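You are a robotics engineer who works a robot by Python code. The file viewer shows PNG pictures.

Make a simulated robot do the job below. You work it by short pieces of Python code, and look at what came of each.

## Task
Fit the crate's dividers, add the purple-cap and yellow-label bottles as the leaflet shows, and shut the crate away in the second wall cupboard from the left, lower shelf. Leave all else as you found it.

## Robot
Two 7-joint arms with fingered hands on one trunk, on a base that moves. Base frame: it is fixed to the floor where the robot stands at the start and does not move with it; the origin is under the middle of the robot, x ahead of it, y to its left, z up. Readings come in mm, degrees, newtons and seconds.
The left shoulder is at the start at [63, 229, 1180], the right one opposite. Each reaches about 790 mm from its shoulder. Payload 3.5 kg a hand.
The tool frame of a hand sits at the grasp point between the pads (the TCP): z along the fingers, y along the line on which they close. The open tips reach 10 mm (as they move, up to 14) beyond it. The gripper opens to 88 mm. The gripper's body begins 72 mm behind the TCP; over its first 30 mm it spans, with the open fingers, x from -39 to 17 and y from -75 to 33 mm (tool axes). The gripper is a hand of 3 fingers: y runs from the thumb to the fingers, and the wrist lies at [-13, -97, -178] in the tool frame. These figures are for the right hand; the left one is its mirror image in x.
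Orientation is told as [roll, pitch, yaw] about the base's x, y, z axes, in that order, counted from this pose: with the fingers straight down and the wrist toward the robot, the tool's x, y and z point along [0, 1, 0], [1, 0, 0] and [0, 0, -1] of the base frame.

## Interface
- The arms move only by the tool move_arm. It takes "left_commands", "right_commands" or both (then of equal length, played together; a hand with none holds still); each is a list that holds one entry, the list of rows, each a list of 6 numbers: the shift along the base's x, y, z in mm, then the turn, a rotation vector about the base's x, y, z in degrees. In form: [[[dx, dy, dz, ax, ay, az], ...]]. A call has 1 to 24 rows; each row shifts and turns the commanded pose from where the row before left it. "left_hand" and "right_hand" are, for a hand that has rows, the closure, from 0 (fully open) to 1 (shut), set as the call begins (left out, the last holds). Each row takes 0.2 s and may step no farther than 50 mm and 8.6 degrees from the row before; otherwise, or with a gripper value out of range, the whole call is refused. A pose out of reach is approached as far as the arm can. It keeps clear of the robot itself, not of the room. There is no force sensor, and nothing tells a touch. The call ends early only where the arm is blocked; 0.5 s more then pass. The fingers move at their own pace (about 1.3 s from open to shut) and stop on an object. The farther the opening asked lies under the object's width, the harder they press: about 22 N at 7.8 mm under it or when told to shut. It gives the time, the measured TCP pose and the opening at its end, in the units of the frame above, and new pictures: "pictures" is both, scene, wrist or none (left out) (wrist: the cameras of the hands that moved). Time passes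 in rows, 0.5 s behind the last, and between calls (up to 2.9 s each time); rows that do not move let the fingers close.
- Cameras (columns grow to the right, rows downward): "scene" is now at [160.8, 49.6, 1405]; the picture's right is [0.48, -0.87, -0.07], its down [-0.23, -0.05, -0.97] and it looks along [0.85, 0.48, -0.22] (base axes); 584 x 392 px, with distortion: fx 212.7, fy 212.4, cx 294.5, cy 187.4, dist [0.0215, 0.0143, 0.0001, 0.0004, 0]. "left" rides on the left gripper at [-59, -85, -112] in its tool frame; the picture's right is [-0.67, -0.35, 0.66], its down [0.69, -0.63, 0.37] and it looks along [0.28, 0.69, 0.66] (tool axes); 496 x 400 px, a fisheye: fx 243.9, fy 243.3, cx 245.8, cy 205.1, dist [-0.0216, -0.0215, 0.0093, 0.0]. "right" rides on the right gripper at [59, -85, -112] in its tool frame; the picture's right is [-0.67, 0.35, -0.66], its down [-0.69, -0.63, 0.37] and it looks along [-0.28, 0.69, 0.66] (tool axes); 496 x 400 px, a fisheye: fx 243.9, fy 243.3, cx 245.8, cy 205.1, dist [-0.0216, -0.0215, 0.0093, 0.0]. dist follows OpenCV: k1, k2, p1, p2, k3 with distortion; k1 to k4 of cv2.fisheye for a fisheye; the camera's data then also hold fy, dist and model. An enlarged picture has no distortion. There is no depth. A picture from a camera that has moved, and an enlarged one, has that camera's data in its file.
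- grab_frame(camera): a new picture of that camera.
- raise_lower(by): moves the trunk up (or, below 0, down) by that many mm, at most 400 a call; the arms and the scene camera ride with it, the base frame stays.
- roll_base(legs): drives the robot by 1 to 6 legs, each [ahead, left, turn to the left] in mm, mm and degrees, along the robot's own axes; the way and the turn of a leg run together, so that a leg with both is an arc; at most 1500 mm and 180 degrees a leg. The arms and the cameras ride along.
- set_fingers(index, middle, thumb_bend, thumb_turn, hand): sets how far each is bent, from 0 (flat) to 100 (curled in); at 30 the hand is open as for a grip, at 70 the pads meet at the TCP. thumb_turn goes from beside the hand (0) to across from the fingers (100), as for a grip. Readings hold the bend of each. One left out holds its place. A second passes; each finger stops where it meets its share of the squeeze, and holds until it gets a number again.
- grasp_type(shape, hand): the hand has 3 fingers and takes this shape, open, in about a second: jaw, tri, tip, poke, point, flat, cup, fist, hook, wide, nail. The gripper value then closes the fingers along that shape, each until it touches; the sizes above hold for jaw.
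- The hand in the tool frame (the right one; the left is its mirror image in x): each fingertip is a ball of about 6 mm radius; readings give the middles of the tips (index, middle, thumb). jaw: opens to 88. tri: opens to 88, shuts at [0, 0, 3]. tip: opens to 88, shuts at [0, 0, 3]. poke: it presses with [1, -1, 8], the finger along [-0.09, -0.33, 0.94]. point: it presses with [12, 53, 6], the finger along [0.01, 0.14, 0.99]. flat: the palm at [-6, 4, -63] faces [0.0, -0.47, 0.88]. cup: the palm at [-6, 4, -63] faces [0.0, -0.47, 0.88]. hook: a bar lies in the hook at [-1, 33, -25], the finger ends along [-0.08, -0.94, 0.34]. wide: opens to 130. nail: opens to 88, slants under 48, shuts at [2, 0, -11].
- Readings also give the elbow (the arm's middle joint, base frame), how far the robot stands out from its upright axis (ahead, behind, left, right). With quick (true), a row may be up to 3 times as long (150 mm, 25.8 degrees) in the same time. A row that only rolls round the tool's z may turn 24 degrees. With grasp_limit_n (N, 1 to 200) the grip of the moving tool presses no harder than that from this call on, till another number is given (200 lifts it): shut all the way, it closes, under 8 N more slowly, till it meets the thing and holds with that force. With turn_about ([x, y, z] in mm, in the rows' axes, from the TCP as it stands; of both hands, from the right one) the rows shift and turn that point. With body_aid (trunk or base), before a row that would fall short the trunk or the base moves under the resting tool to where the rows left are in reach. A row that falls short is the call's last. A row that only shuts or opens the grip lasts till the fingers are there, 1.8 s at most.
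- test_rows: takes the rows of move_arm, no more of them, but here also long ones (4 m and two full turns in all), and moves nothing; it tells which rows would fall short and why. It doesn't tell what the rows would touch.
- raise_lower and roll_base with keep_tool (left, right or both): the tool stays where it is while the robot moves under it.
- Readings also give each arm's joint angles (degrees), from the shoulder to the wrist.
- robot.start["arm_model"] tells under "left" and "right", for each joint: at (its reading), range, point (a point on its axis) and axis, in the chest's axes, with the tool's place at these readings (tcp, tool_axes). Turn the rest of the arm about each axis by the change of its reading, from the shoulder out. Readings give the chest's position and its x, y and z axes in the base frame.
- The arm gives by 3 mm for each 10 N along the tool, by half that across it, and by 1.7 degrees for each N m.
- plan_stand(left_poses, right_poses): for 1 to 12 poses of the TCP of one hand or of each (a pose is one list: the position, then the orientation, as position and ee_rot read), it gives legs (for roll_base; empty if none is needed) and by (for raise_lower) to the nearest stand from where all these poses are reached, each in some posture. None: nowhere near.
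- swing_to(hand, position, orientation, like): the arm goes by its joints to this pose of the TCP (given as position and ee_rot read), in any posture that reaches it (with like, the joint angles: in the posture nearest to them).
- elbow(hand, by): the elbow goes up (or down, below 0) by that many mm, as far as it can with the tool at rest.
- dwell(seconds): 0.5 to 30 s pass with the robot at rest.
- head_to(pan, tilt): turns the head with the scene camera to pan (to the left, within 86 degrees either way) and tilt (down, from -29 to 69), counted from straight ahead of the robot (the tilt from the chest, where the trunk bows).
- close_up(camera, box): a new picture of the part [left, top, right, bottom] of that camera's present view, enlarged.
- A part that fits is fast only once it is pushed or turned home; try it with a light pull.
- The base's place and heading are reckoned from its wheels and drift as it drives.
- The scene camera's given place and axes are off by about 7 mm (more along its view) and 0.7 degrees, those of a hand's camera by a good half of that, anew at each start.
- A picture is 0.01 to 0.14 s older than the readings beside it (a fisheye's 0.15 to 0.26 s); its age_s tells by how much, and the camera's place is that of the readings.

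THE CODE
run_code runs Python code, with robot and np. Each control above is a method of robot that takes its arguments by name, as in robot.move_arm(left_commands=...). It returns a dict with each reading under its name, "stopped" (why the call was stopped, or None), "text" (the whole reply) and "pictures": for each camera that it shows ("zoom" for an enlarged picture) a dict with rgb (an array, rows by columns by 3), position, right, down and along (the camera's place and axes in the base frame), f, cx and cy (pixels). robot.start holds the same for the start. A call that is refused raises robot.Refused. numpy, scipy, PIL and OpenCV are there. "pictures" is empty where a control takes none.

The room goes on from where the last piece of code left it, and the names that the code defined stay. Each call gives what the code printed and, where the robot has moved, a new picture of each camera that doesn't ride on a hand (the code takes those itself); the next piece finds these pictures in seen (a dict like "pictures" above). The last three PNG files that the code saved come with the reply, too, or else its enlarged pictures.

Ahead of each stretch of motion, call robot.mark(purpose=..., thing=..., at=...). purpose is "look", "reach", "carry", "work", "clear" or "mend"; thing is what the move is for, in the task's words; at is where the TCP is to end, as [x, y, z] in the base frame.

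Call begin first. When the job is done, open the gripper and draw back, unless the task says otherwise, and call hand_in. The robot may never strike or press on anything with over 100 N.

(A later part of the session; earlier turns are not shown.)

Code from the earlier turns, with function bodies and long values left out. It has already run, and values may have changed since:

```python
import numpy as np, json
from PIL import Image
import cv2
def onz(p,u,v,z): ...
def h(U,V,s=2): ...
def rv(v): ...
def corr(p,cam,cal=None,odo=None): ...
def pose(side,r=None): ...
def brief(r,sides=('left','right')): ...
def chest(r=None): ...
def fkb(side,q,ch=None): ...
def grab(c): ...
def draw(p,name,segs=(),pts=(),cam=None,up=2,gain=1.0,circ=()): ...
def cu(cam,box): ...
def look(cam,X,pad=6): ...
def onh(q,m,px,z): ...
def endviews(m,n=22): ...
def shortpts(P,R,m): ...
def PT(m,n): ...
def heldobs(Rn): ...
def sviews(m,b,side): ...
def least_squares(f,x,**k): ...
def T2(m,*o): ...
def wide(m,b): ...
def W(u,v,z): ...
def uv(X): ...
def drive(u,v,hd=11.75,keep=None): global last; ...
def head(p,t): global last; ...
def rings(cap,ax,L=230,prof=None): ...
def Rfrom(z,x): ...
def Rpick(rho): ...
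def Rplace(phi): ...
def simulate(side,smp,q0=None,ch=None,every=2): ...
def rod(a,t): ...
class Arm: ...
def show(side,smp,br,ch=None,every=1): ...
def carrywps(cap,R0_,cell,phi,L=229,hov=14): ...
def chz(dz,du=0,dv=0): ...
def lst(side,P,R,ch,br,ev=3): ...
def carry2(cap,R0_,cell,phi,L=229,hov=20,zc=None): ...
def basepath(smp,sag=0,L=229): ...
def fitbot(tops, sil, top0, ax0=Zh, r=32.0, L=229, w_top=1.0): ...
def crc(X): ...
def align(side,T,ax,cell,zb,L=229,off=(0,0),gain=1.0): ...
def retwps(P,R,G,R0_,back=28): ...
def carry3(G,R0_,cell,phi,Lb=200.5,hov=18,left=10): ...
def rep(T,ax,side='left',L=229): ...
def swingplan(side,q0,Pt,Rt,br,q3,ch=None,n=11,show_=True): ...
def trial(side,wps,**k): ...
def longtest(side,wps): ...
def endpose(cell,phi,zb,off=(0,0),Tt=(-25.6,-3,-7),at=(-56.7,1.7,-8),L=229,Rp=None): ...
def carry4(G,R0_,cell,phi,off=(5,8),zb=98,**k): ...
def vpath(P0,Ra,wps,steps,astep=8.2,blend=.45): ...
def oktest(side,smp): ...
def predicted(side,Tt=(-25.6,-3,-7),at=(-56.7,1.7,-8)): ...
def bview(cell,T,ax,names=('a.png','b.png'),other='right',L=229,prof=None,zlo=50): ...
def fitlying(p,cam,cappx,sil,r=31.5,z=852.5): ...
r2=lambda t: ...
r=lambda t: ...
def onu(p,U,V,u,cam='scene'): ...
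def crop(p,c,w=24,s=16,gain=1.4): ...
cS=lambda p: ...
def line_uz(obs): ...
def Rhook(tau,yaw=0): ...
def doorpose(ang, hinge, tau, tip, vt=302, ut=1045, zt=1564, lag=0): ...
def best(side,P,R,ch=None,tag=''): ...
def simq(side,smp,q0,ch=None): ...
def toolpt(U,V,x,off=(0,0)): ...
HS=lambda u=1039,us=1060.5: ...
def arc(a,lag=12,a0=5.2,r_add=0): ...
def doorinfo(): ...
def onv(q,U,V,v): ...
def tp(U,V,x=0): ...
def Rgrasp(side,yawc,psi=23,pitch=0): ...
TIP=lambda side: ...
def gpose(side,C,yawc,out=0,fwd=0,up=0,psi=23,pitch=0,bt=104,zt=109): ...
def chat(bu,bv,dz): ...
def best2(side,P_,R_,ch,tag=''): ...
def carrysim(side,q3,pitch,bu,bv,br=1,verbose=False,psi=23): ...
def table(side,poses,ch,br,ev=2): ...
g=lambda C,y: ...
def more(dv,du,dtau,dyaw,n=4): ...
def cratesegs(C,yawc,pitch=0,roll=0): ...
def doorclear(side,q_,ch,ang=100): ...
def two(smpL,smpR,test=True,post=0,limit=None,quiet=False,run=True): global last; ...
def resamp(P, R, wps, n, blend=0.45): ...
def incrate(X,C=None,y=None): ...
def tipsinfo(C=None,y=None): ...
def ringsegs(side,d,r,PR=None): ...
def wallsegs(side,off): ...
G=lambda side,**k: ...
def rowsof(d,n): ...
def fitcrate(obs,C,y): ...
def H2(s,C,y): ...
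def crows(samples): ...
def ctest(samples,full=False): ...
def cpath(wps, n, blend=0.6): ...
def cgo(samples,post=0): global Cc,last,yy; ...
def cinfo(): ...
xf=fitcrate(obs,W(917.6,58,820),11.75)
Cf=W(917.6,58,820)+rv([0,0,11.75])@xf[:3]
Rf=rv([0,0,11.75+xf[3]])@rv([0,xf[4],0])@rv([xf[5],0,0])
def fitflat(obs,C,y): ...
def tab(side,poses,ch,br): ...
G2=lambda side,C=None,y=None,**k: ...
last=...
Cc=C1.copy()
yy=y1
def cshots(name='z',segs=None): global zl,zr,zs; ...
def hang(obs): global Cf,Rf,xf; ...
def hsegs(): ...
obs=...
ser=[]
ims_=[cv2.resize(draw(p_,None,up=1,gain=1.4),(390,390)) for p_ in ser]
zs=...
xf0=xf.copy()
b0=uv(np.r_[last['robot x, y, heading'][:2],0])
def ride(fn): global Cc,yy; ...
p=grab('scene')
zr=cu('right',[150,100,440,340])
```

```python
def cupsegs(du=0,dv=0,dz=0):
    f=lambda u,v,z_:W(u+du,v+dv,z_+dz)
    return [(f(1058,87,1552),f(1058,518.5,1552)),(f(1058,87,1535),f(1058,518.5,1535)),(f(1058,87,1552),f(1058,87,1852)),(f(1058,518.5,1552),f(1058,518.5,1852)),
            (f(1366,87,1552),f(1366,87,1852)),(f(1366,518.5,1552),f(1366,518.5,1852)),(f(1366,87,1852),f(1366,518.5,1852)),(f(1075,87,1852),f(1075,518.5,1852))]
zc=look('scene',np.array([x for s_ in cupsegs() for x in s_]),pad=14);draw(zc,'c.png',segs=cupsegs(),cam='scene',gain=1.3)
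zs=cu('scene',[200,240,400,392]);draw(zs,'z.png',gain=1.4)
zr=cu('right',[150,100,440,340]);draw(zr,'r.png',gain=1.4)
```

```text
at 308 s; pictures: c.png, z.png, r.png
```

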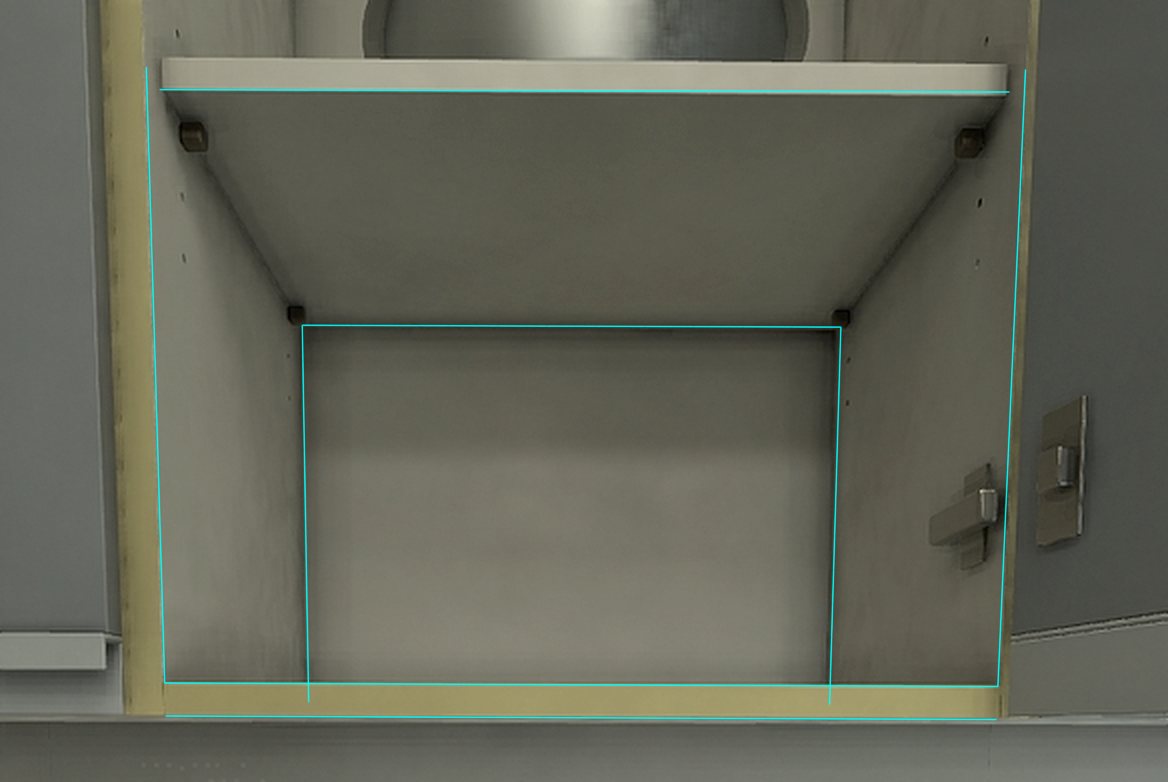

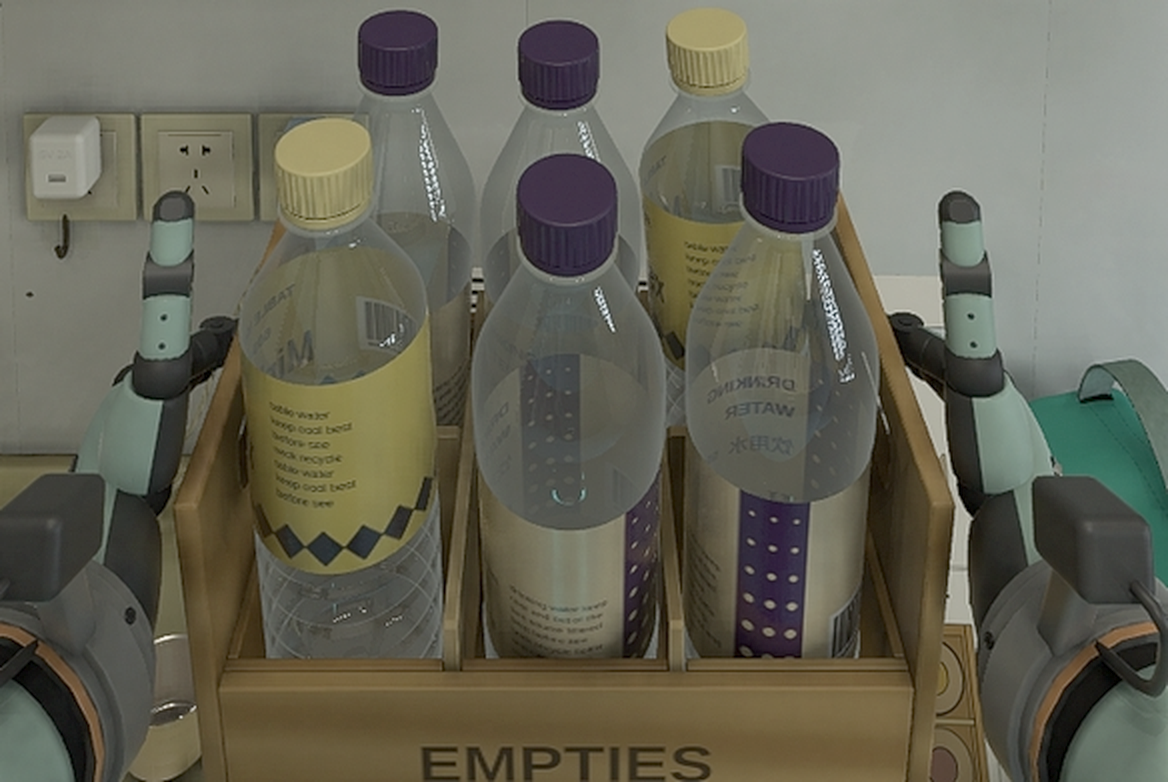

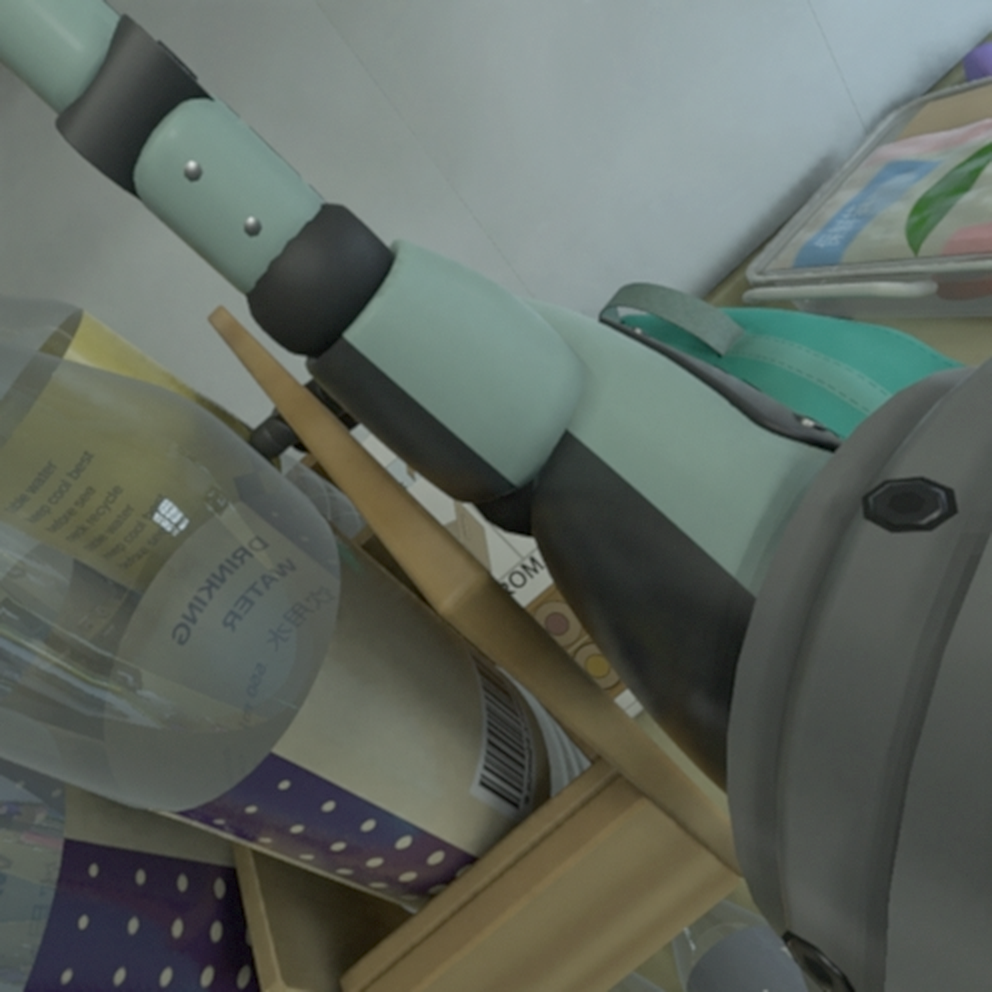

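```python
obs=[(zs,'scene',(-80.6,-120,139.2),(954,508),1),(zs,'scene',(-80.6,-112.4,139.2),(935,508),1),(zs,'scene',(-80.6,-112.4,65.1),(913,686),1),
     (zs,'scene',(-80.6,112.4,65.1),(220,686),1),(zs,'scene',(-80.6,120,139.2),(175,506),1),
     (zr,'right',(-80.6,-120,139.2),(489,578),.3),(zr,'right',(-80.6,-112.4,139.2),(447,617),.3),(zr,'right',(80.6,-120,139.2),(223,305),.5),(zr,'right',(80.6,-112.4,139.2),(208,320),.5),
     (zr,'right',(-80.6,-112.4,65.1),(645,797),.3),(zr,'right',(-80.6,-112.4,0),(738,872),.3)]
hang(obs)
print(last['left_bend'],last['right_bend'])
for nm,X in (('near bottom',(-80.6,0,0)),('far bottom',(80.6,0,0)),('back cap',(52,0,238)),('front cap',(-52,0,238)),('far top',(80.6,0,139))): print(nm,(uv(Cf+Rf@np.array(X,float))-uv(Cc)).round(0))
```

```text
da,db,dz,yaw,pitch,roll [ 13.6   1.2  -8.2  -0.1 -10.4  -0.3] sd [0.7 0.7 0.7 0.2 0.3 0.2] res [ 1.6  1.2 -1.3  1.2 -0.3  1.   0.2 -0.5  0.8  0.8 -1.3 -1.9 -2.1 -1.5 -0.4 -0.1 -0.3 -0.3 -0.7 -0.2 -0.6  1.4]
left [[20.4, 103.6, 115.0], [30.2, 112.3, 102.3]]
right [[21.0, -104.4, 116.9], [29.7, -108.6, 104.0]]
[48.0, 34.0, 34.0, 4.0] [47.0, 35.0, 35.0, 4.0]
near bottom [-66.   1. -23.]
far bottom [93.  1.  6.]
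back cap [ 22.   2. 235.]
front cap [-80.   2. 217.]
far top [ 68.   2. 143.]
at 308 s; pictures: none, as the robot has not moved
```

```python
xf0=xf.copy()
up_=last['trunk travel left (down, up)'][1];print(up_)
def _r():
    global last
    last=robot.raise_lower(by=float(min(up_-3,125)));brief(last)
ride(_r)
print(last['trunk travel left (down, up)'])
smp=cpath([(W(950,313,1380),12.0),(W(947,313,1500),12.0),(W(947,313,1596),12.0)],16)
ctest(smp)
ctest([smp[i] for i in (3,6,9,12,15)]+[(W(u_,313,1596),12.) for u_ in np.linspace(980,1160,6)]+[(W(1160,313,1550),12.)])
```

```text
129.0
t 309.7 stopped: None
  left [844.0, 585.8, 1370.9] [-90.1, 1.0, 51.0] gap 108.3 q [51.3, 50.0, -45.3, 125.6, 154.9, 75.8, -39.7] elb [496.0, 857.1, 1284.3]
  right [878.9, 417.1, 1370.8] [90.1, 0.8, -27.4] gap 106.4 q [48.3, 48.3, -41.7, 125.7, 155.5, 74.8, -43.0] elb [667.9, 30.4, 1265.8]
  chest [319.1, 389.3, 1374.3] base [348.2, 392.4, 12.0]
left err [-3.1  1.  -2.4] [47.0, 34.0, 34.0, 4.0] elbow [ 660.  738. 1284.] margin 9.0
right err [-3.6  1.  -3.9] [48.0, 35.0, 33.0, 1.0] elbow [ 660. -106. 1266.] margin 8.0
crate [ 958.4  313.7 1263.6]
[-450.0, 4.0]
16 every row is in reach
12 left hand would fall short: row 11 (row 11: joint 5 at its end (1 is at the shoulder); short by 3.0 mm and 0.0 degrees; another posture of the arm reaches the last pose; with body_aid the robot looks for a place from which the rows are in reach)
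at 310 s; pictures: scene
```

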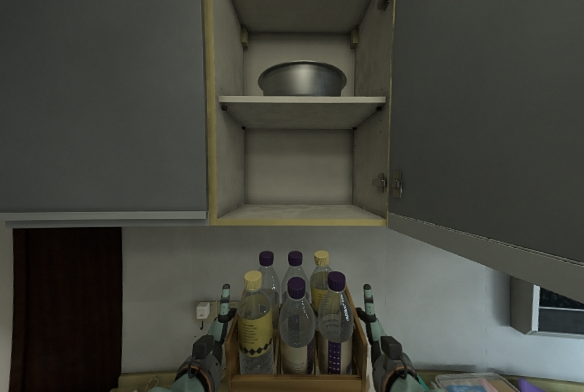

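```python
smp=cpath([(W(950,313,1380),12.0),(W(947,313,1500),12.0),(W(947,313,1593),12.0)],17)
cgo(smp,post=1)
for s in('left','right'): print(s,'door',doorclear(s,np.array(last[s+'_joint angles']),chest()).round(0))
cshots(segs=hsegs())
```

```text
17 every row is in reach
t 313.8 stopped: None
  left [832.7, 583.8, 1701.4] [-90.2, 1.0, 51.3] gap 108.0 q [87.1, 15.7, 3.9, 100.9, 153.1, 116.4, -113.5] elb [624.1, 682.3, 1412.9]
  right [869.1, 414.5, 1702.6] [90.3, 0.8, -27.0] gap 106.0 q [86.8, 15.5, 5.1, 100.8, 153.7, 115.9, -114.6] elb [714.8, 243.5, 1410.7]
  chest [321.1, 390.7, 1382.0] base [348.2, 392.4, 12.0]
left err [-2.7  2.1 -1.2] [48.0, 34.0, 34.0, 4.0] elbow [ 750.  541. 1413.] margin 11.0
right err [-2.7  1.2 -1.4] [49.0, 35.0, 33.0, 1.0] elbow [ 749.   93. 1411.] margin 10.0
crate [ 947.  313. 1593.]
left door 441.0
right door 85.0
at 314 s; pictures: scene, z.png, r.png, l.png
```

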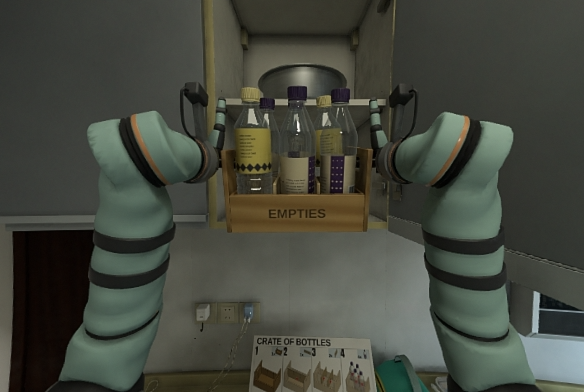

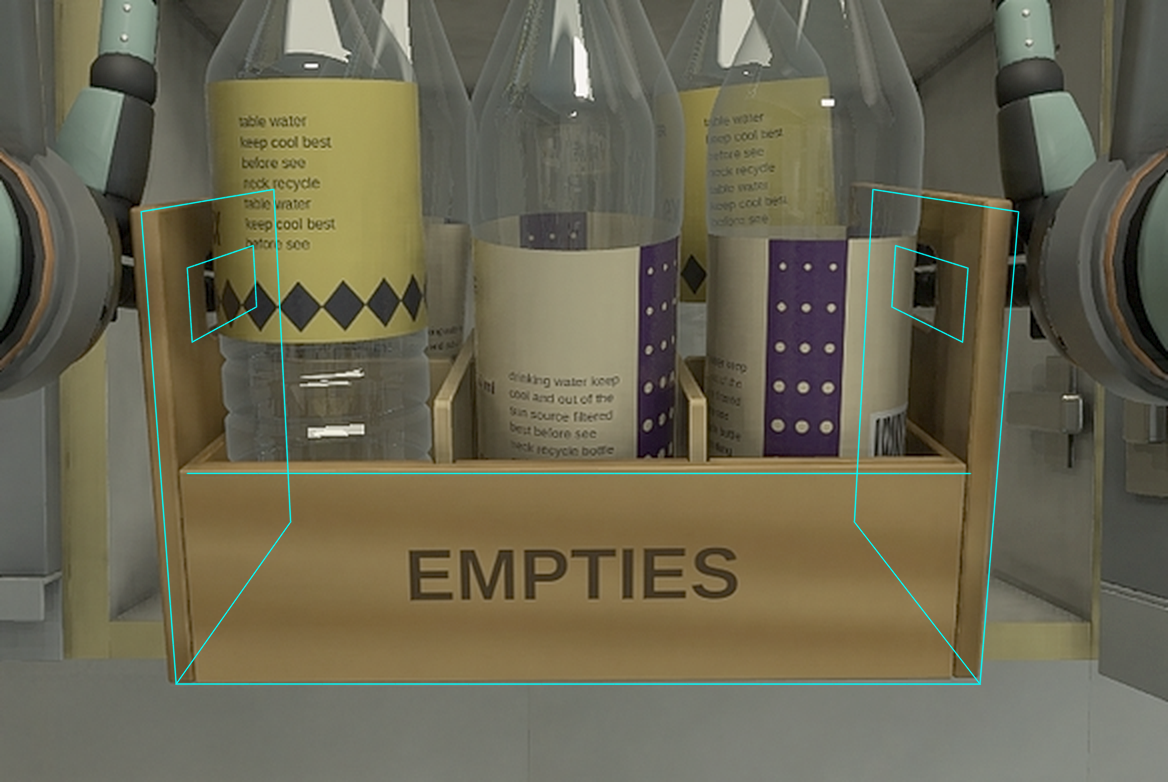

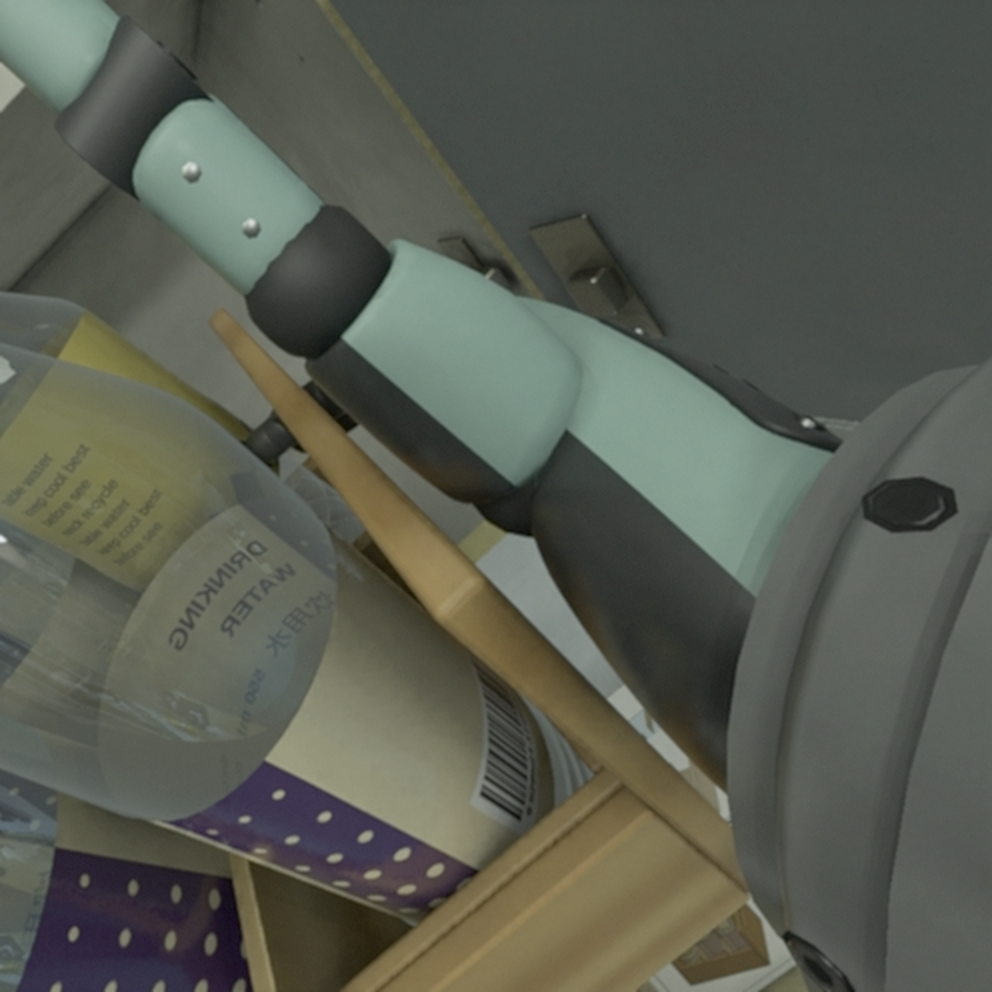

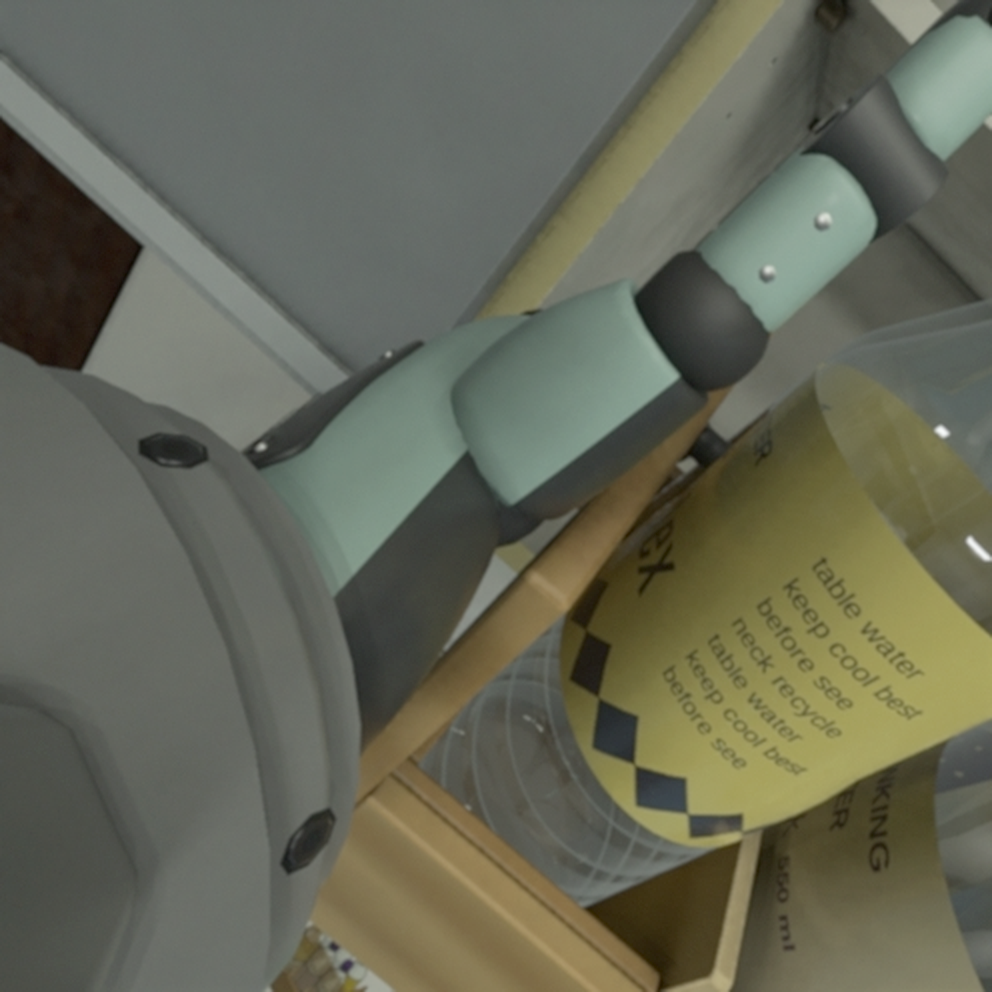

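```python
p=grab('scene');pc=corr(p,'scene');print('cam',uv(pc['position']))
for s in('left','right'):
    pts=fkb(s,np.array(last[s+'_joint angles']),chest())[2];print(s,[uv(x).round(0).tolist() for x in pts])
def doorsegs(ang):
    e=np.array([-np.sin(np.radians(ang)),np.cos(np.radians(ang))]);n=np.array([e[1],-e[0]]);f=lambda s_,o,z_:W(*(np.array([1040,69])+e*s_+n*o),z_)
    return [(f(0,12,1535),f(400,12,1535)),(f(0,12,1575),f(400,12,1575))]
print([uv(x).round(0) for x in doorsegs(100)[0]])
draw(p,'s.png',segs=doorsegs(100)+cupsegs(),cam='scene',gain=1.4,circ=[(fkb(s,np.array(last[s+'_joint angles']),chest())[2][5],45) for s in('left','right')])
for U,V in ((800,468),(1040,552),(1166,600)): print('door low edge',uv(onz(pc,*h(U,V),1535)).round(0))
for U,V in ((1026,262),(176,262)):
    print([uv(onu(pc,U,V,u_)).round(0).tolist() for u_ in (720,740,760)])
```

```text
cam [ 515.8  319.2 1664.2]
left [[430.0, 489.0, 1383.0], [450.0, 551.0, 1401.0], [541.0, 551.0, 1396.0], [752.0, 542.0, 1412.0], [769.0, 520.0, 1504.0], [742.0, 477.0, 1691.0], [796.0, 464.0, 1691.0]]
right [[431.0, 143.0, 1383.0], [451.0, 81.0, 1401.0], [541.0, 83.0, 1395.0], [753.0, 92.0, 1410.0], [770.0, 112.0, 1502.0], [745.0, 151.0, 1691.0], [798.0, 164.0, 1691.0]]
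[array([1038.,   81., 1535.]), array([ 644.,   11., 1535.])]
door low edge [1012.   74. 1535.]
door low edge [ 807.   20. 1535.]
door low edge [ 757.   12. 1535.]
[[731.0, -23.0, 1708.0], [746.0, -46.0, 1712.0], [762.0, -69.0, 1717.0]]
[[809.0, 355.0, 1705.0], [833.0, 369.0, 1709.0], [856.0, 383.0, 1713.0]]
at 314 s; pictures: s.png
```

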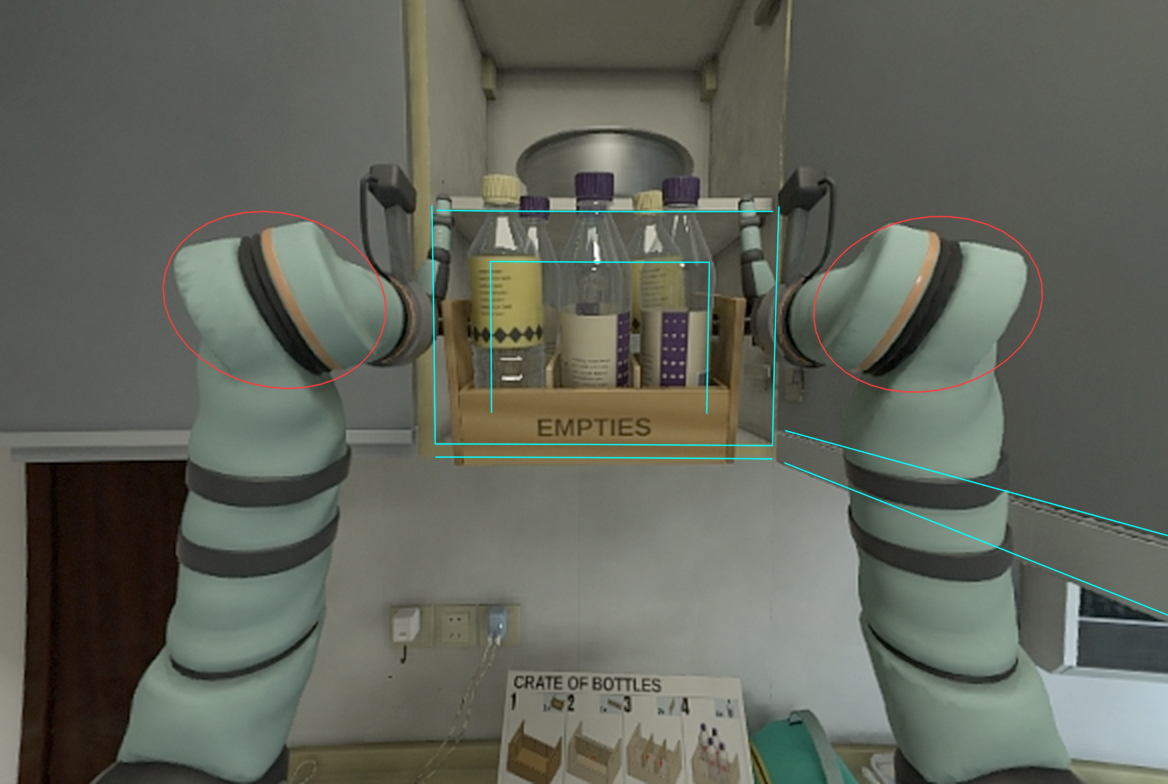

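```python
ins=cpath([(W(1160,312,1592),12.0)],12)
ctest(ins+[(W(1160,312,1575),12.),(W(1160,312,1550),12.)])
for u_ in (1100,1120,1140):
    ctest(cpath([(W(u_,312,1592),12.0)],10)+[(W(u_,312,1575),12.),(W(u_,312,1550),12.)])
for s in('left','right'):
    Q,E=simq(s,[H2(s,*x) for x in ins],np.array(last[s+'_joint angles']),chest());print(s,Q[::3].round(0),E.max().round(1),[doorclear(s,q_,chest()).round(0) for q_ in Q[::2]])
```

```text
14 every row is in reach
12 every row is in reach
12 every row is in reach
12 every row is in reach
left [[  87.   16.    4.  101.  153.  116. -114.]
 [  88.    9.   11.   91.  153.  105. -118.]
 [  93.    4.   21.   74.  155.   87. -119.]
 [ 102.    4.   33.   50.  157.   67. -119.]
 [ 114.   12.   51.   17.  152.   43. -116.]] 0.3 [np.float64(441.0), np.float64(436.0), np.float64(428.0), np.float64(420.0), np.float64(412.0), np.float64(404.0), np.float64(401.0)]
right [[  87.   16.    5.  101.  154.  116. -115.]
 [  88.    9.   13.   92.  153.  104. -119.]
 [  93.    4.   22.   75.  156.   87. -121.]
 [ 102.    5.   35.   51.  158.   66. -121.]
 [ 114.   12.   52.   18.  153.   44. -119.]] 0.2 [np.float64(85.0), np.float64(97.0), np.float64(105.0), np.float64(100.0), np.float64(92.0), np.float64(84.0), np.float64(81.0)]
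at 314 s; pictures: scene
```

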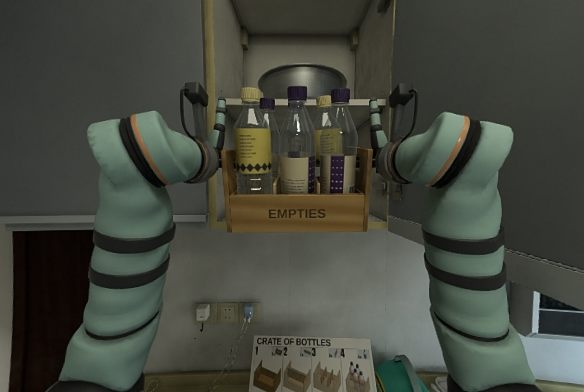

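```python
ride(lambda:drive(480,312,hd=last['robot x, y, heading'][2]))
ins=cpath([(W(1163,311,1592),11.9)],10)
ctest(ins+[(W(1163,311,1575),11.9),(W(1163,311,1550),11.9)])
z=cu('scene',[170,40,420,250]);draw(z,'z.png',segs=hsegs()+cupsegs()[:4]+cupsegs()[-1:],cam='scene',gain=1.4)
zr=cu('right',[150,100,440,340]);draw(zr,'r.png',gain=1.4)
```

```text
t 316.1 stopped: None
  left [891.7, 595.5, 1703.5] [-90.2, 1.0, 51.3] gap 108.0 q [87.5, 15.9, 3.9, 100.5, 153.2, 116.5, -113.5] elb [682.6, 690.5, 1416.6]
  right [927.6, 425.8, 1703.7] [90.3, 0.8, -27.1] gap 105.9 q [87.3, 15.7, 5.0, 100.5, 153.7, 116.1, -114.6] elb [774.2, 253.0, 1412.6]
  chest [380.6, 401.4, 1382.0] base [408.3, 404.0, 11.8]
  base uv [482.  312.4   0. ] 11.8 [561.0, 264.0, 301.0, 302.0]
left err [-4.1  4.2  0.9] [48.0, 34.0, 34.0, 4.0] elbow [ 809.  537. 1417.] margin 11.0
right err [-4.   3.  -0.3] [49.0, 35.0, 33.0, 1.0] elbow [ 809.   90. 1413.] margin 10.0
crate [1008.2  310.3 1593. ]
12 every row is in reach
at 317 s; pictures: scene, z.png, r.png
```

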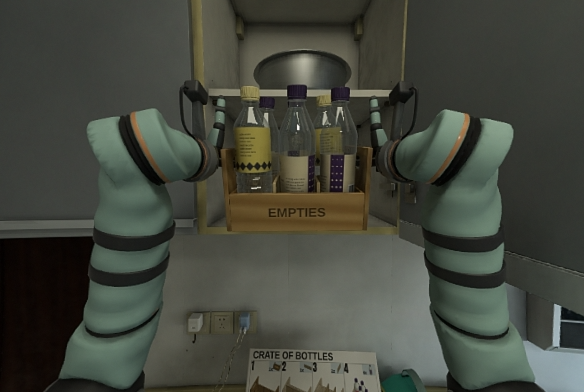

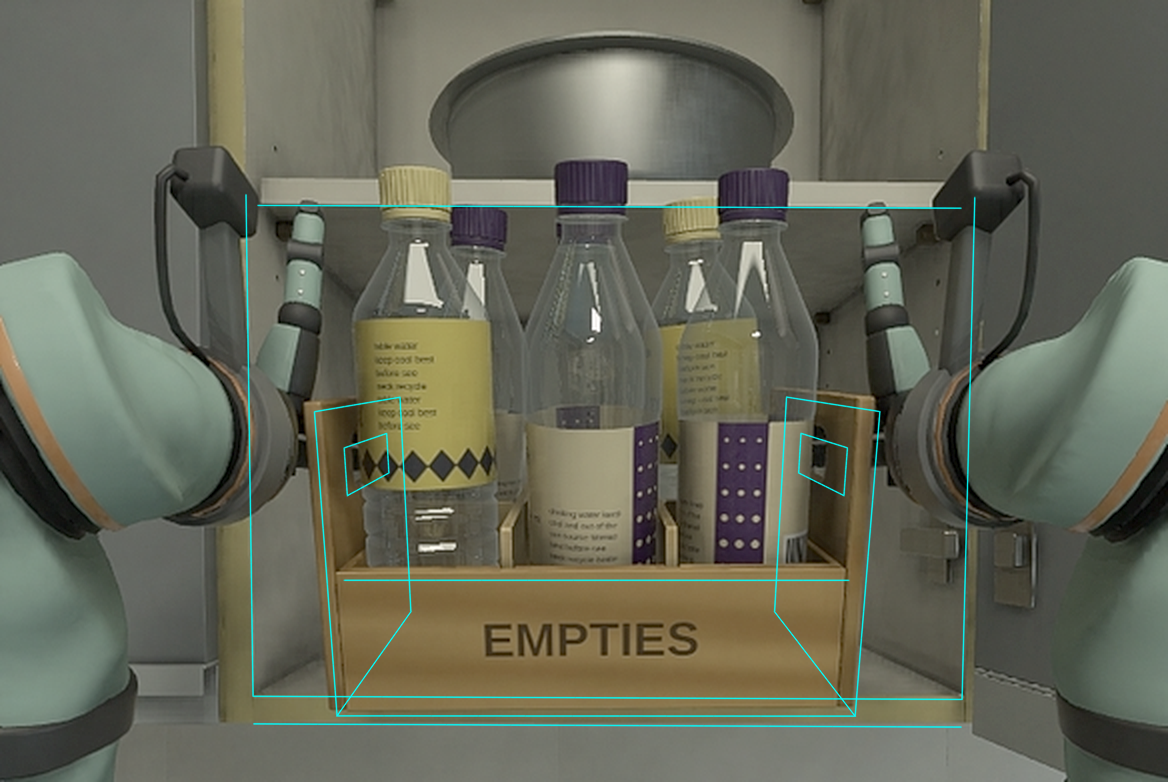

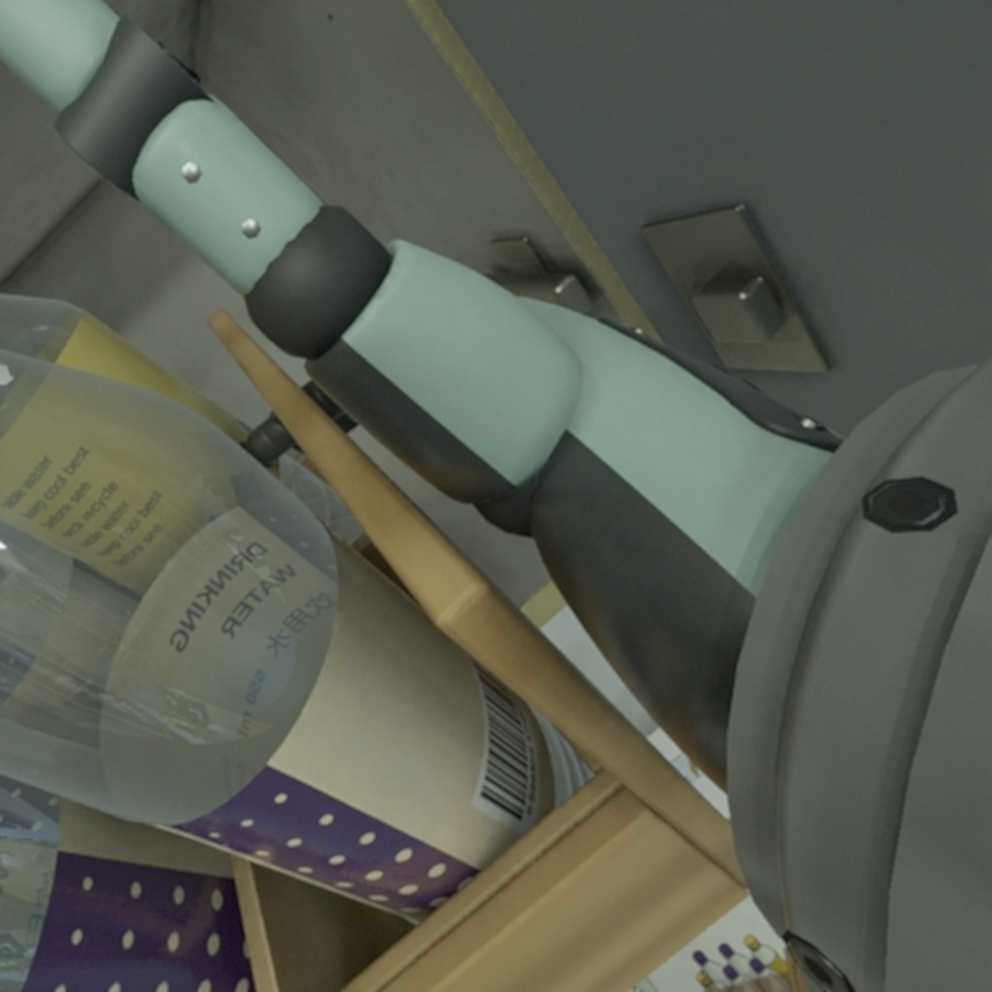

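```python
ins=cpath([(W(1166,306,1591),11.8)],11)
cgo(ins,post=1)
for s in('left','right'): print(s,'door',doorclear(s,np.array(last[s+'_joint angles']),chest()).round(0))
z=cu('scene',[170,40,420,250]);draw(z,'z.png',segs=hsegs()+cupsegs()[:4]+cupsegs()[-1:],cam='scene',gain=1.4)
zr=cu('right',[150,100,440,340]);draw(zr,'r.png',gain=1.4)
```

```text
11 every row is in reach
t 319.4 stopped: None
  left [1048.0, 621.1, 1704.5] [-90.3, 1.3, 51.2] gap 108.0 q [98.0, 8.4, 19.7, 57.5, 162.4, 74.0, -112.3] elb [680.7, 645.7, 1456.4]
  right [1084.3, 452.1, 1704.1] [90.5, 1.0, -27.2] gap 105.9 q [97.7, 9.3, 21.4, 57.8, 163.6, 74.4, -115.0] elb [760.3, 290.0, 1453.4]
  chest [380.0, 399.9, 1377.7] base [408.1, 403.9, 11.8]
left err [-3.6  1.7  3.9] [48.0, 34.0, 34.0, 4.0] elbow [ 798.  494. 1456.] margin 2.0
right err [-3.   1.1  2.1] [49.0, 35.0, 33.0, 1.0] elbow [ 803.  129. 1453.] margin 0.0
crate [1166.  306. 1591.]
left door 395.0
right door 75.0
at 320 s; pictures: scene, z.png, r.png
```

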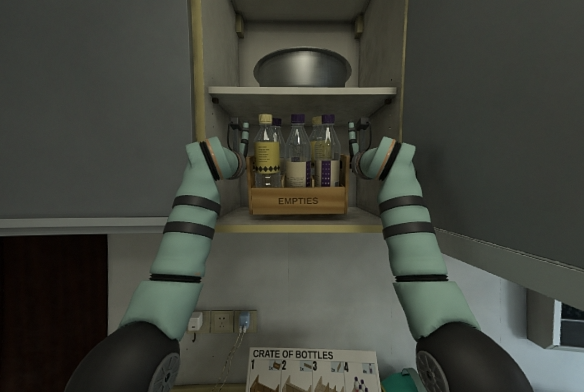

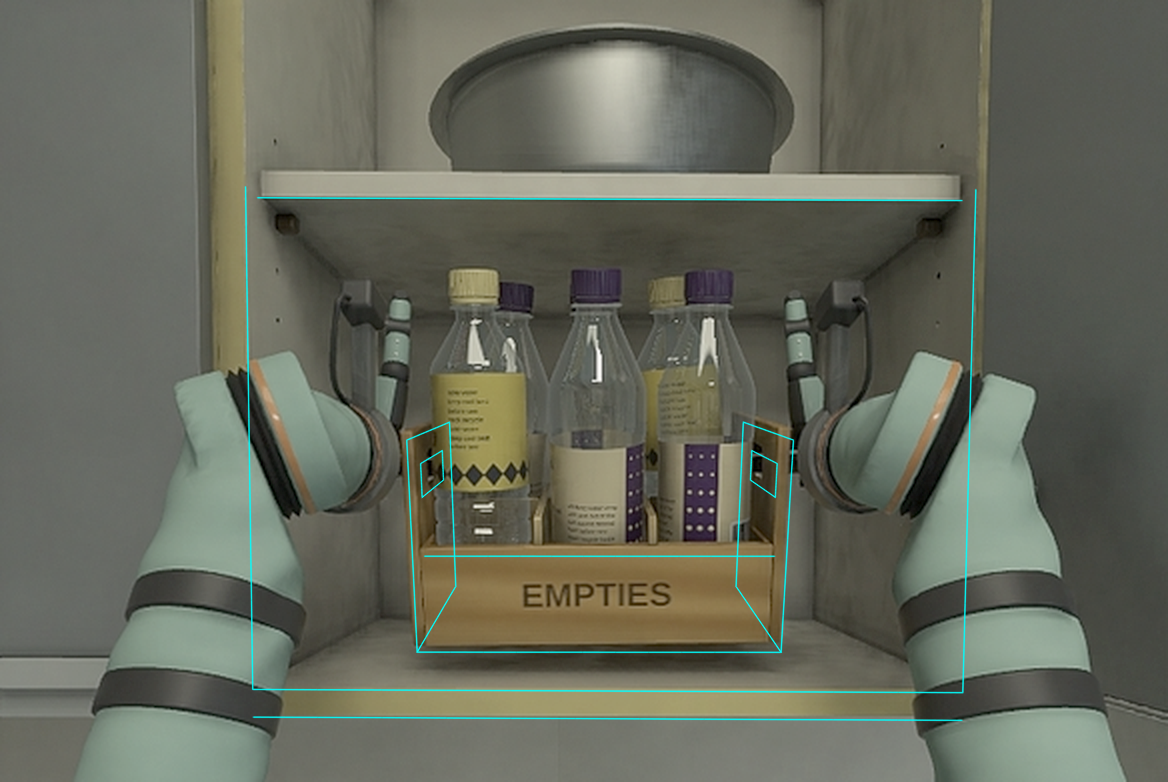

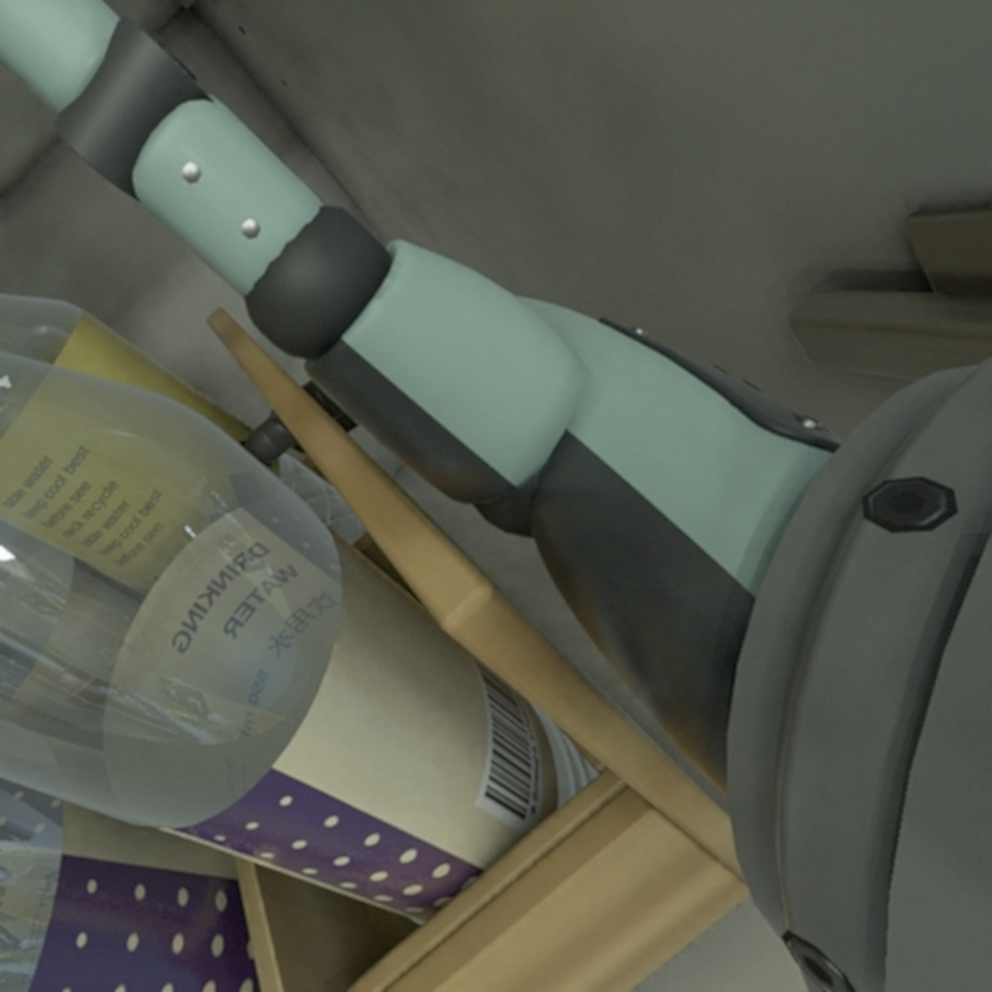

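```python
dn=[(W(1166,306,z_),11.8) for z_ in (1586,1578,1571,1565,1559,1553,1549,1546.5)]
cgo(dn,post=1)
tipsinfo(W(1166,306,1552),11.8)
zs=cu('scene',[230,100,365,235]);draw(zs,'z.png',gain=1.4)
zr=cu('right',[150,100,440,340]);draw(zr,'r.png',gain=1.4)
zl=cu('left',[56,100,346,340]);draw(zl,'l.png',gain=1.4)
```

```text
8 every row is in reach
t 322.3 stopped: None
  left [1043.7, 620.7, 1660.1] [-90.3, 0.3, 51.2] gap 107.6 q [89.5, 5.6, 18.6, 67.1, 162.3, 74.6, -113.6] elb [688.6, 647.1, 1408.5]
  right [1081.1, 451.9, 1659.1] [90.3, 0.4, -27.4] gap 102.9 q [89.3, 6.2, 20.3, 67.3, 163.3, 74.9, -115.9] elb [761.9, 295.3, 1405.7]
  chest [377.3, 399.1, 1377.3] base [408.1, 403.9, 11.8]
left err [-7.9  2.2  4. ] [52.0, 34.0, 34.0, 3.0] elbow [ 806.  493. 1408.] margin 2.0
right err [-6.2  1.6  1.6] [51.0, 36.0, 33.0, 1.0] elbow [ 806.  134. 1406.] margin 1.0
crate [1166.   306.  1546.5]
left [52.0, 34.0, 34.0, 3.0] [[3.9, 98.9, 108.3], [19.9, 114.6, 101.2], [-74.3, 128.7, 198.1]]
right [51.0, 36.0, 33.0, 1.0] [[7.6, -94.9, 114.2], [20.6, -107.0, 100.7], [-71.9, -123.5, 198.6]]
at 322 s; pictures: scene, z.png, r.png, l.png
```

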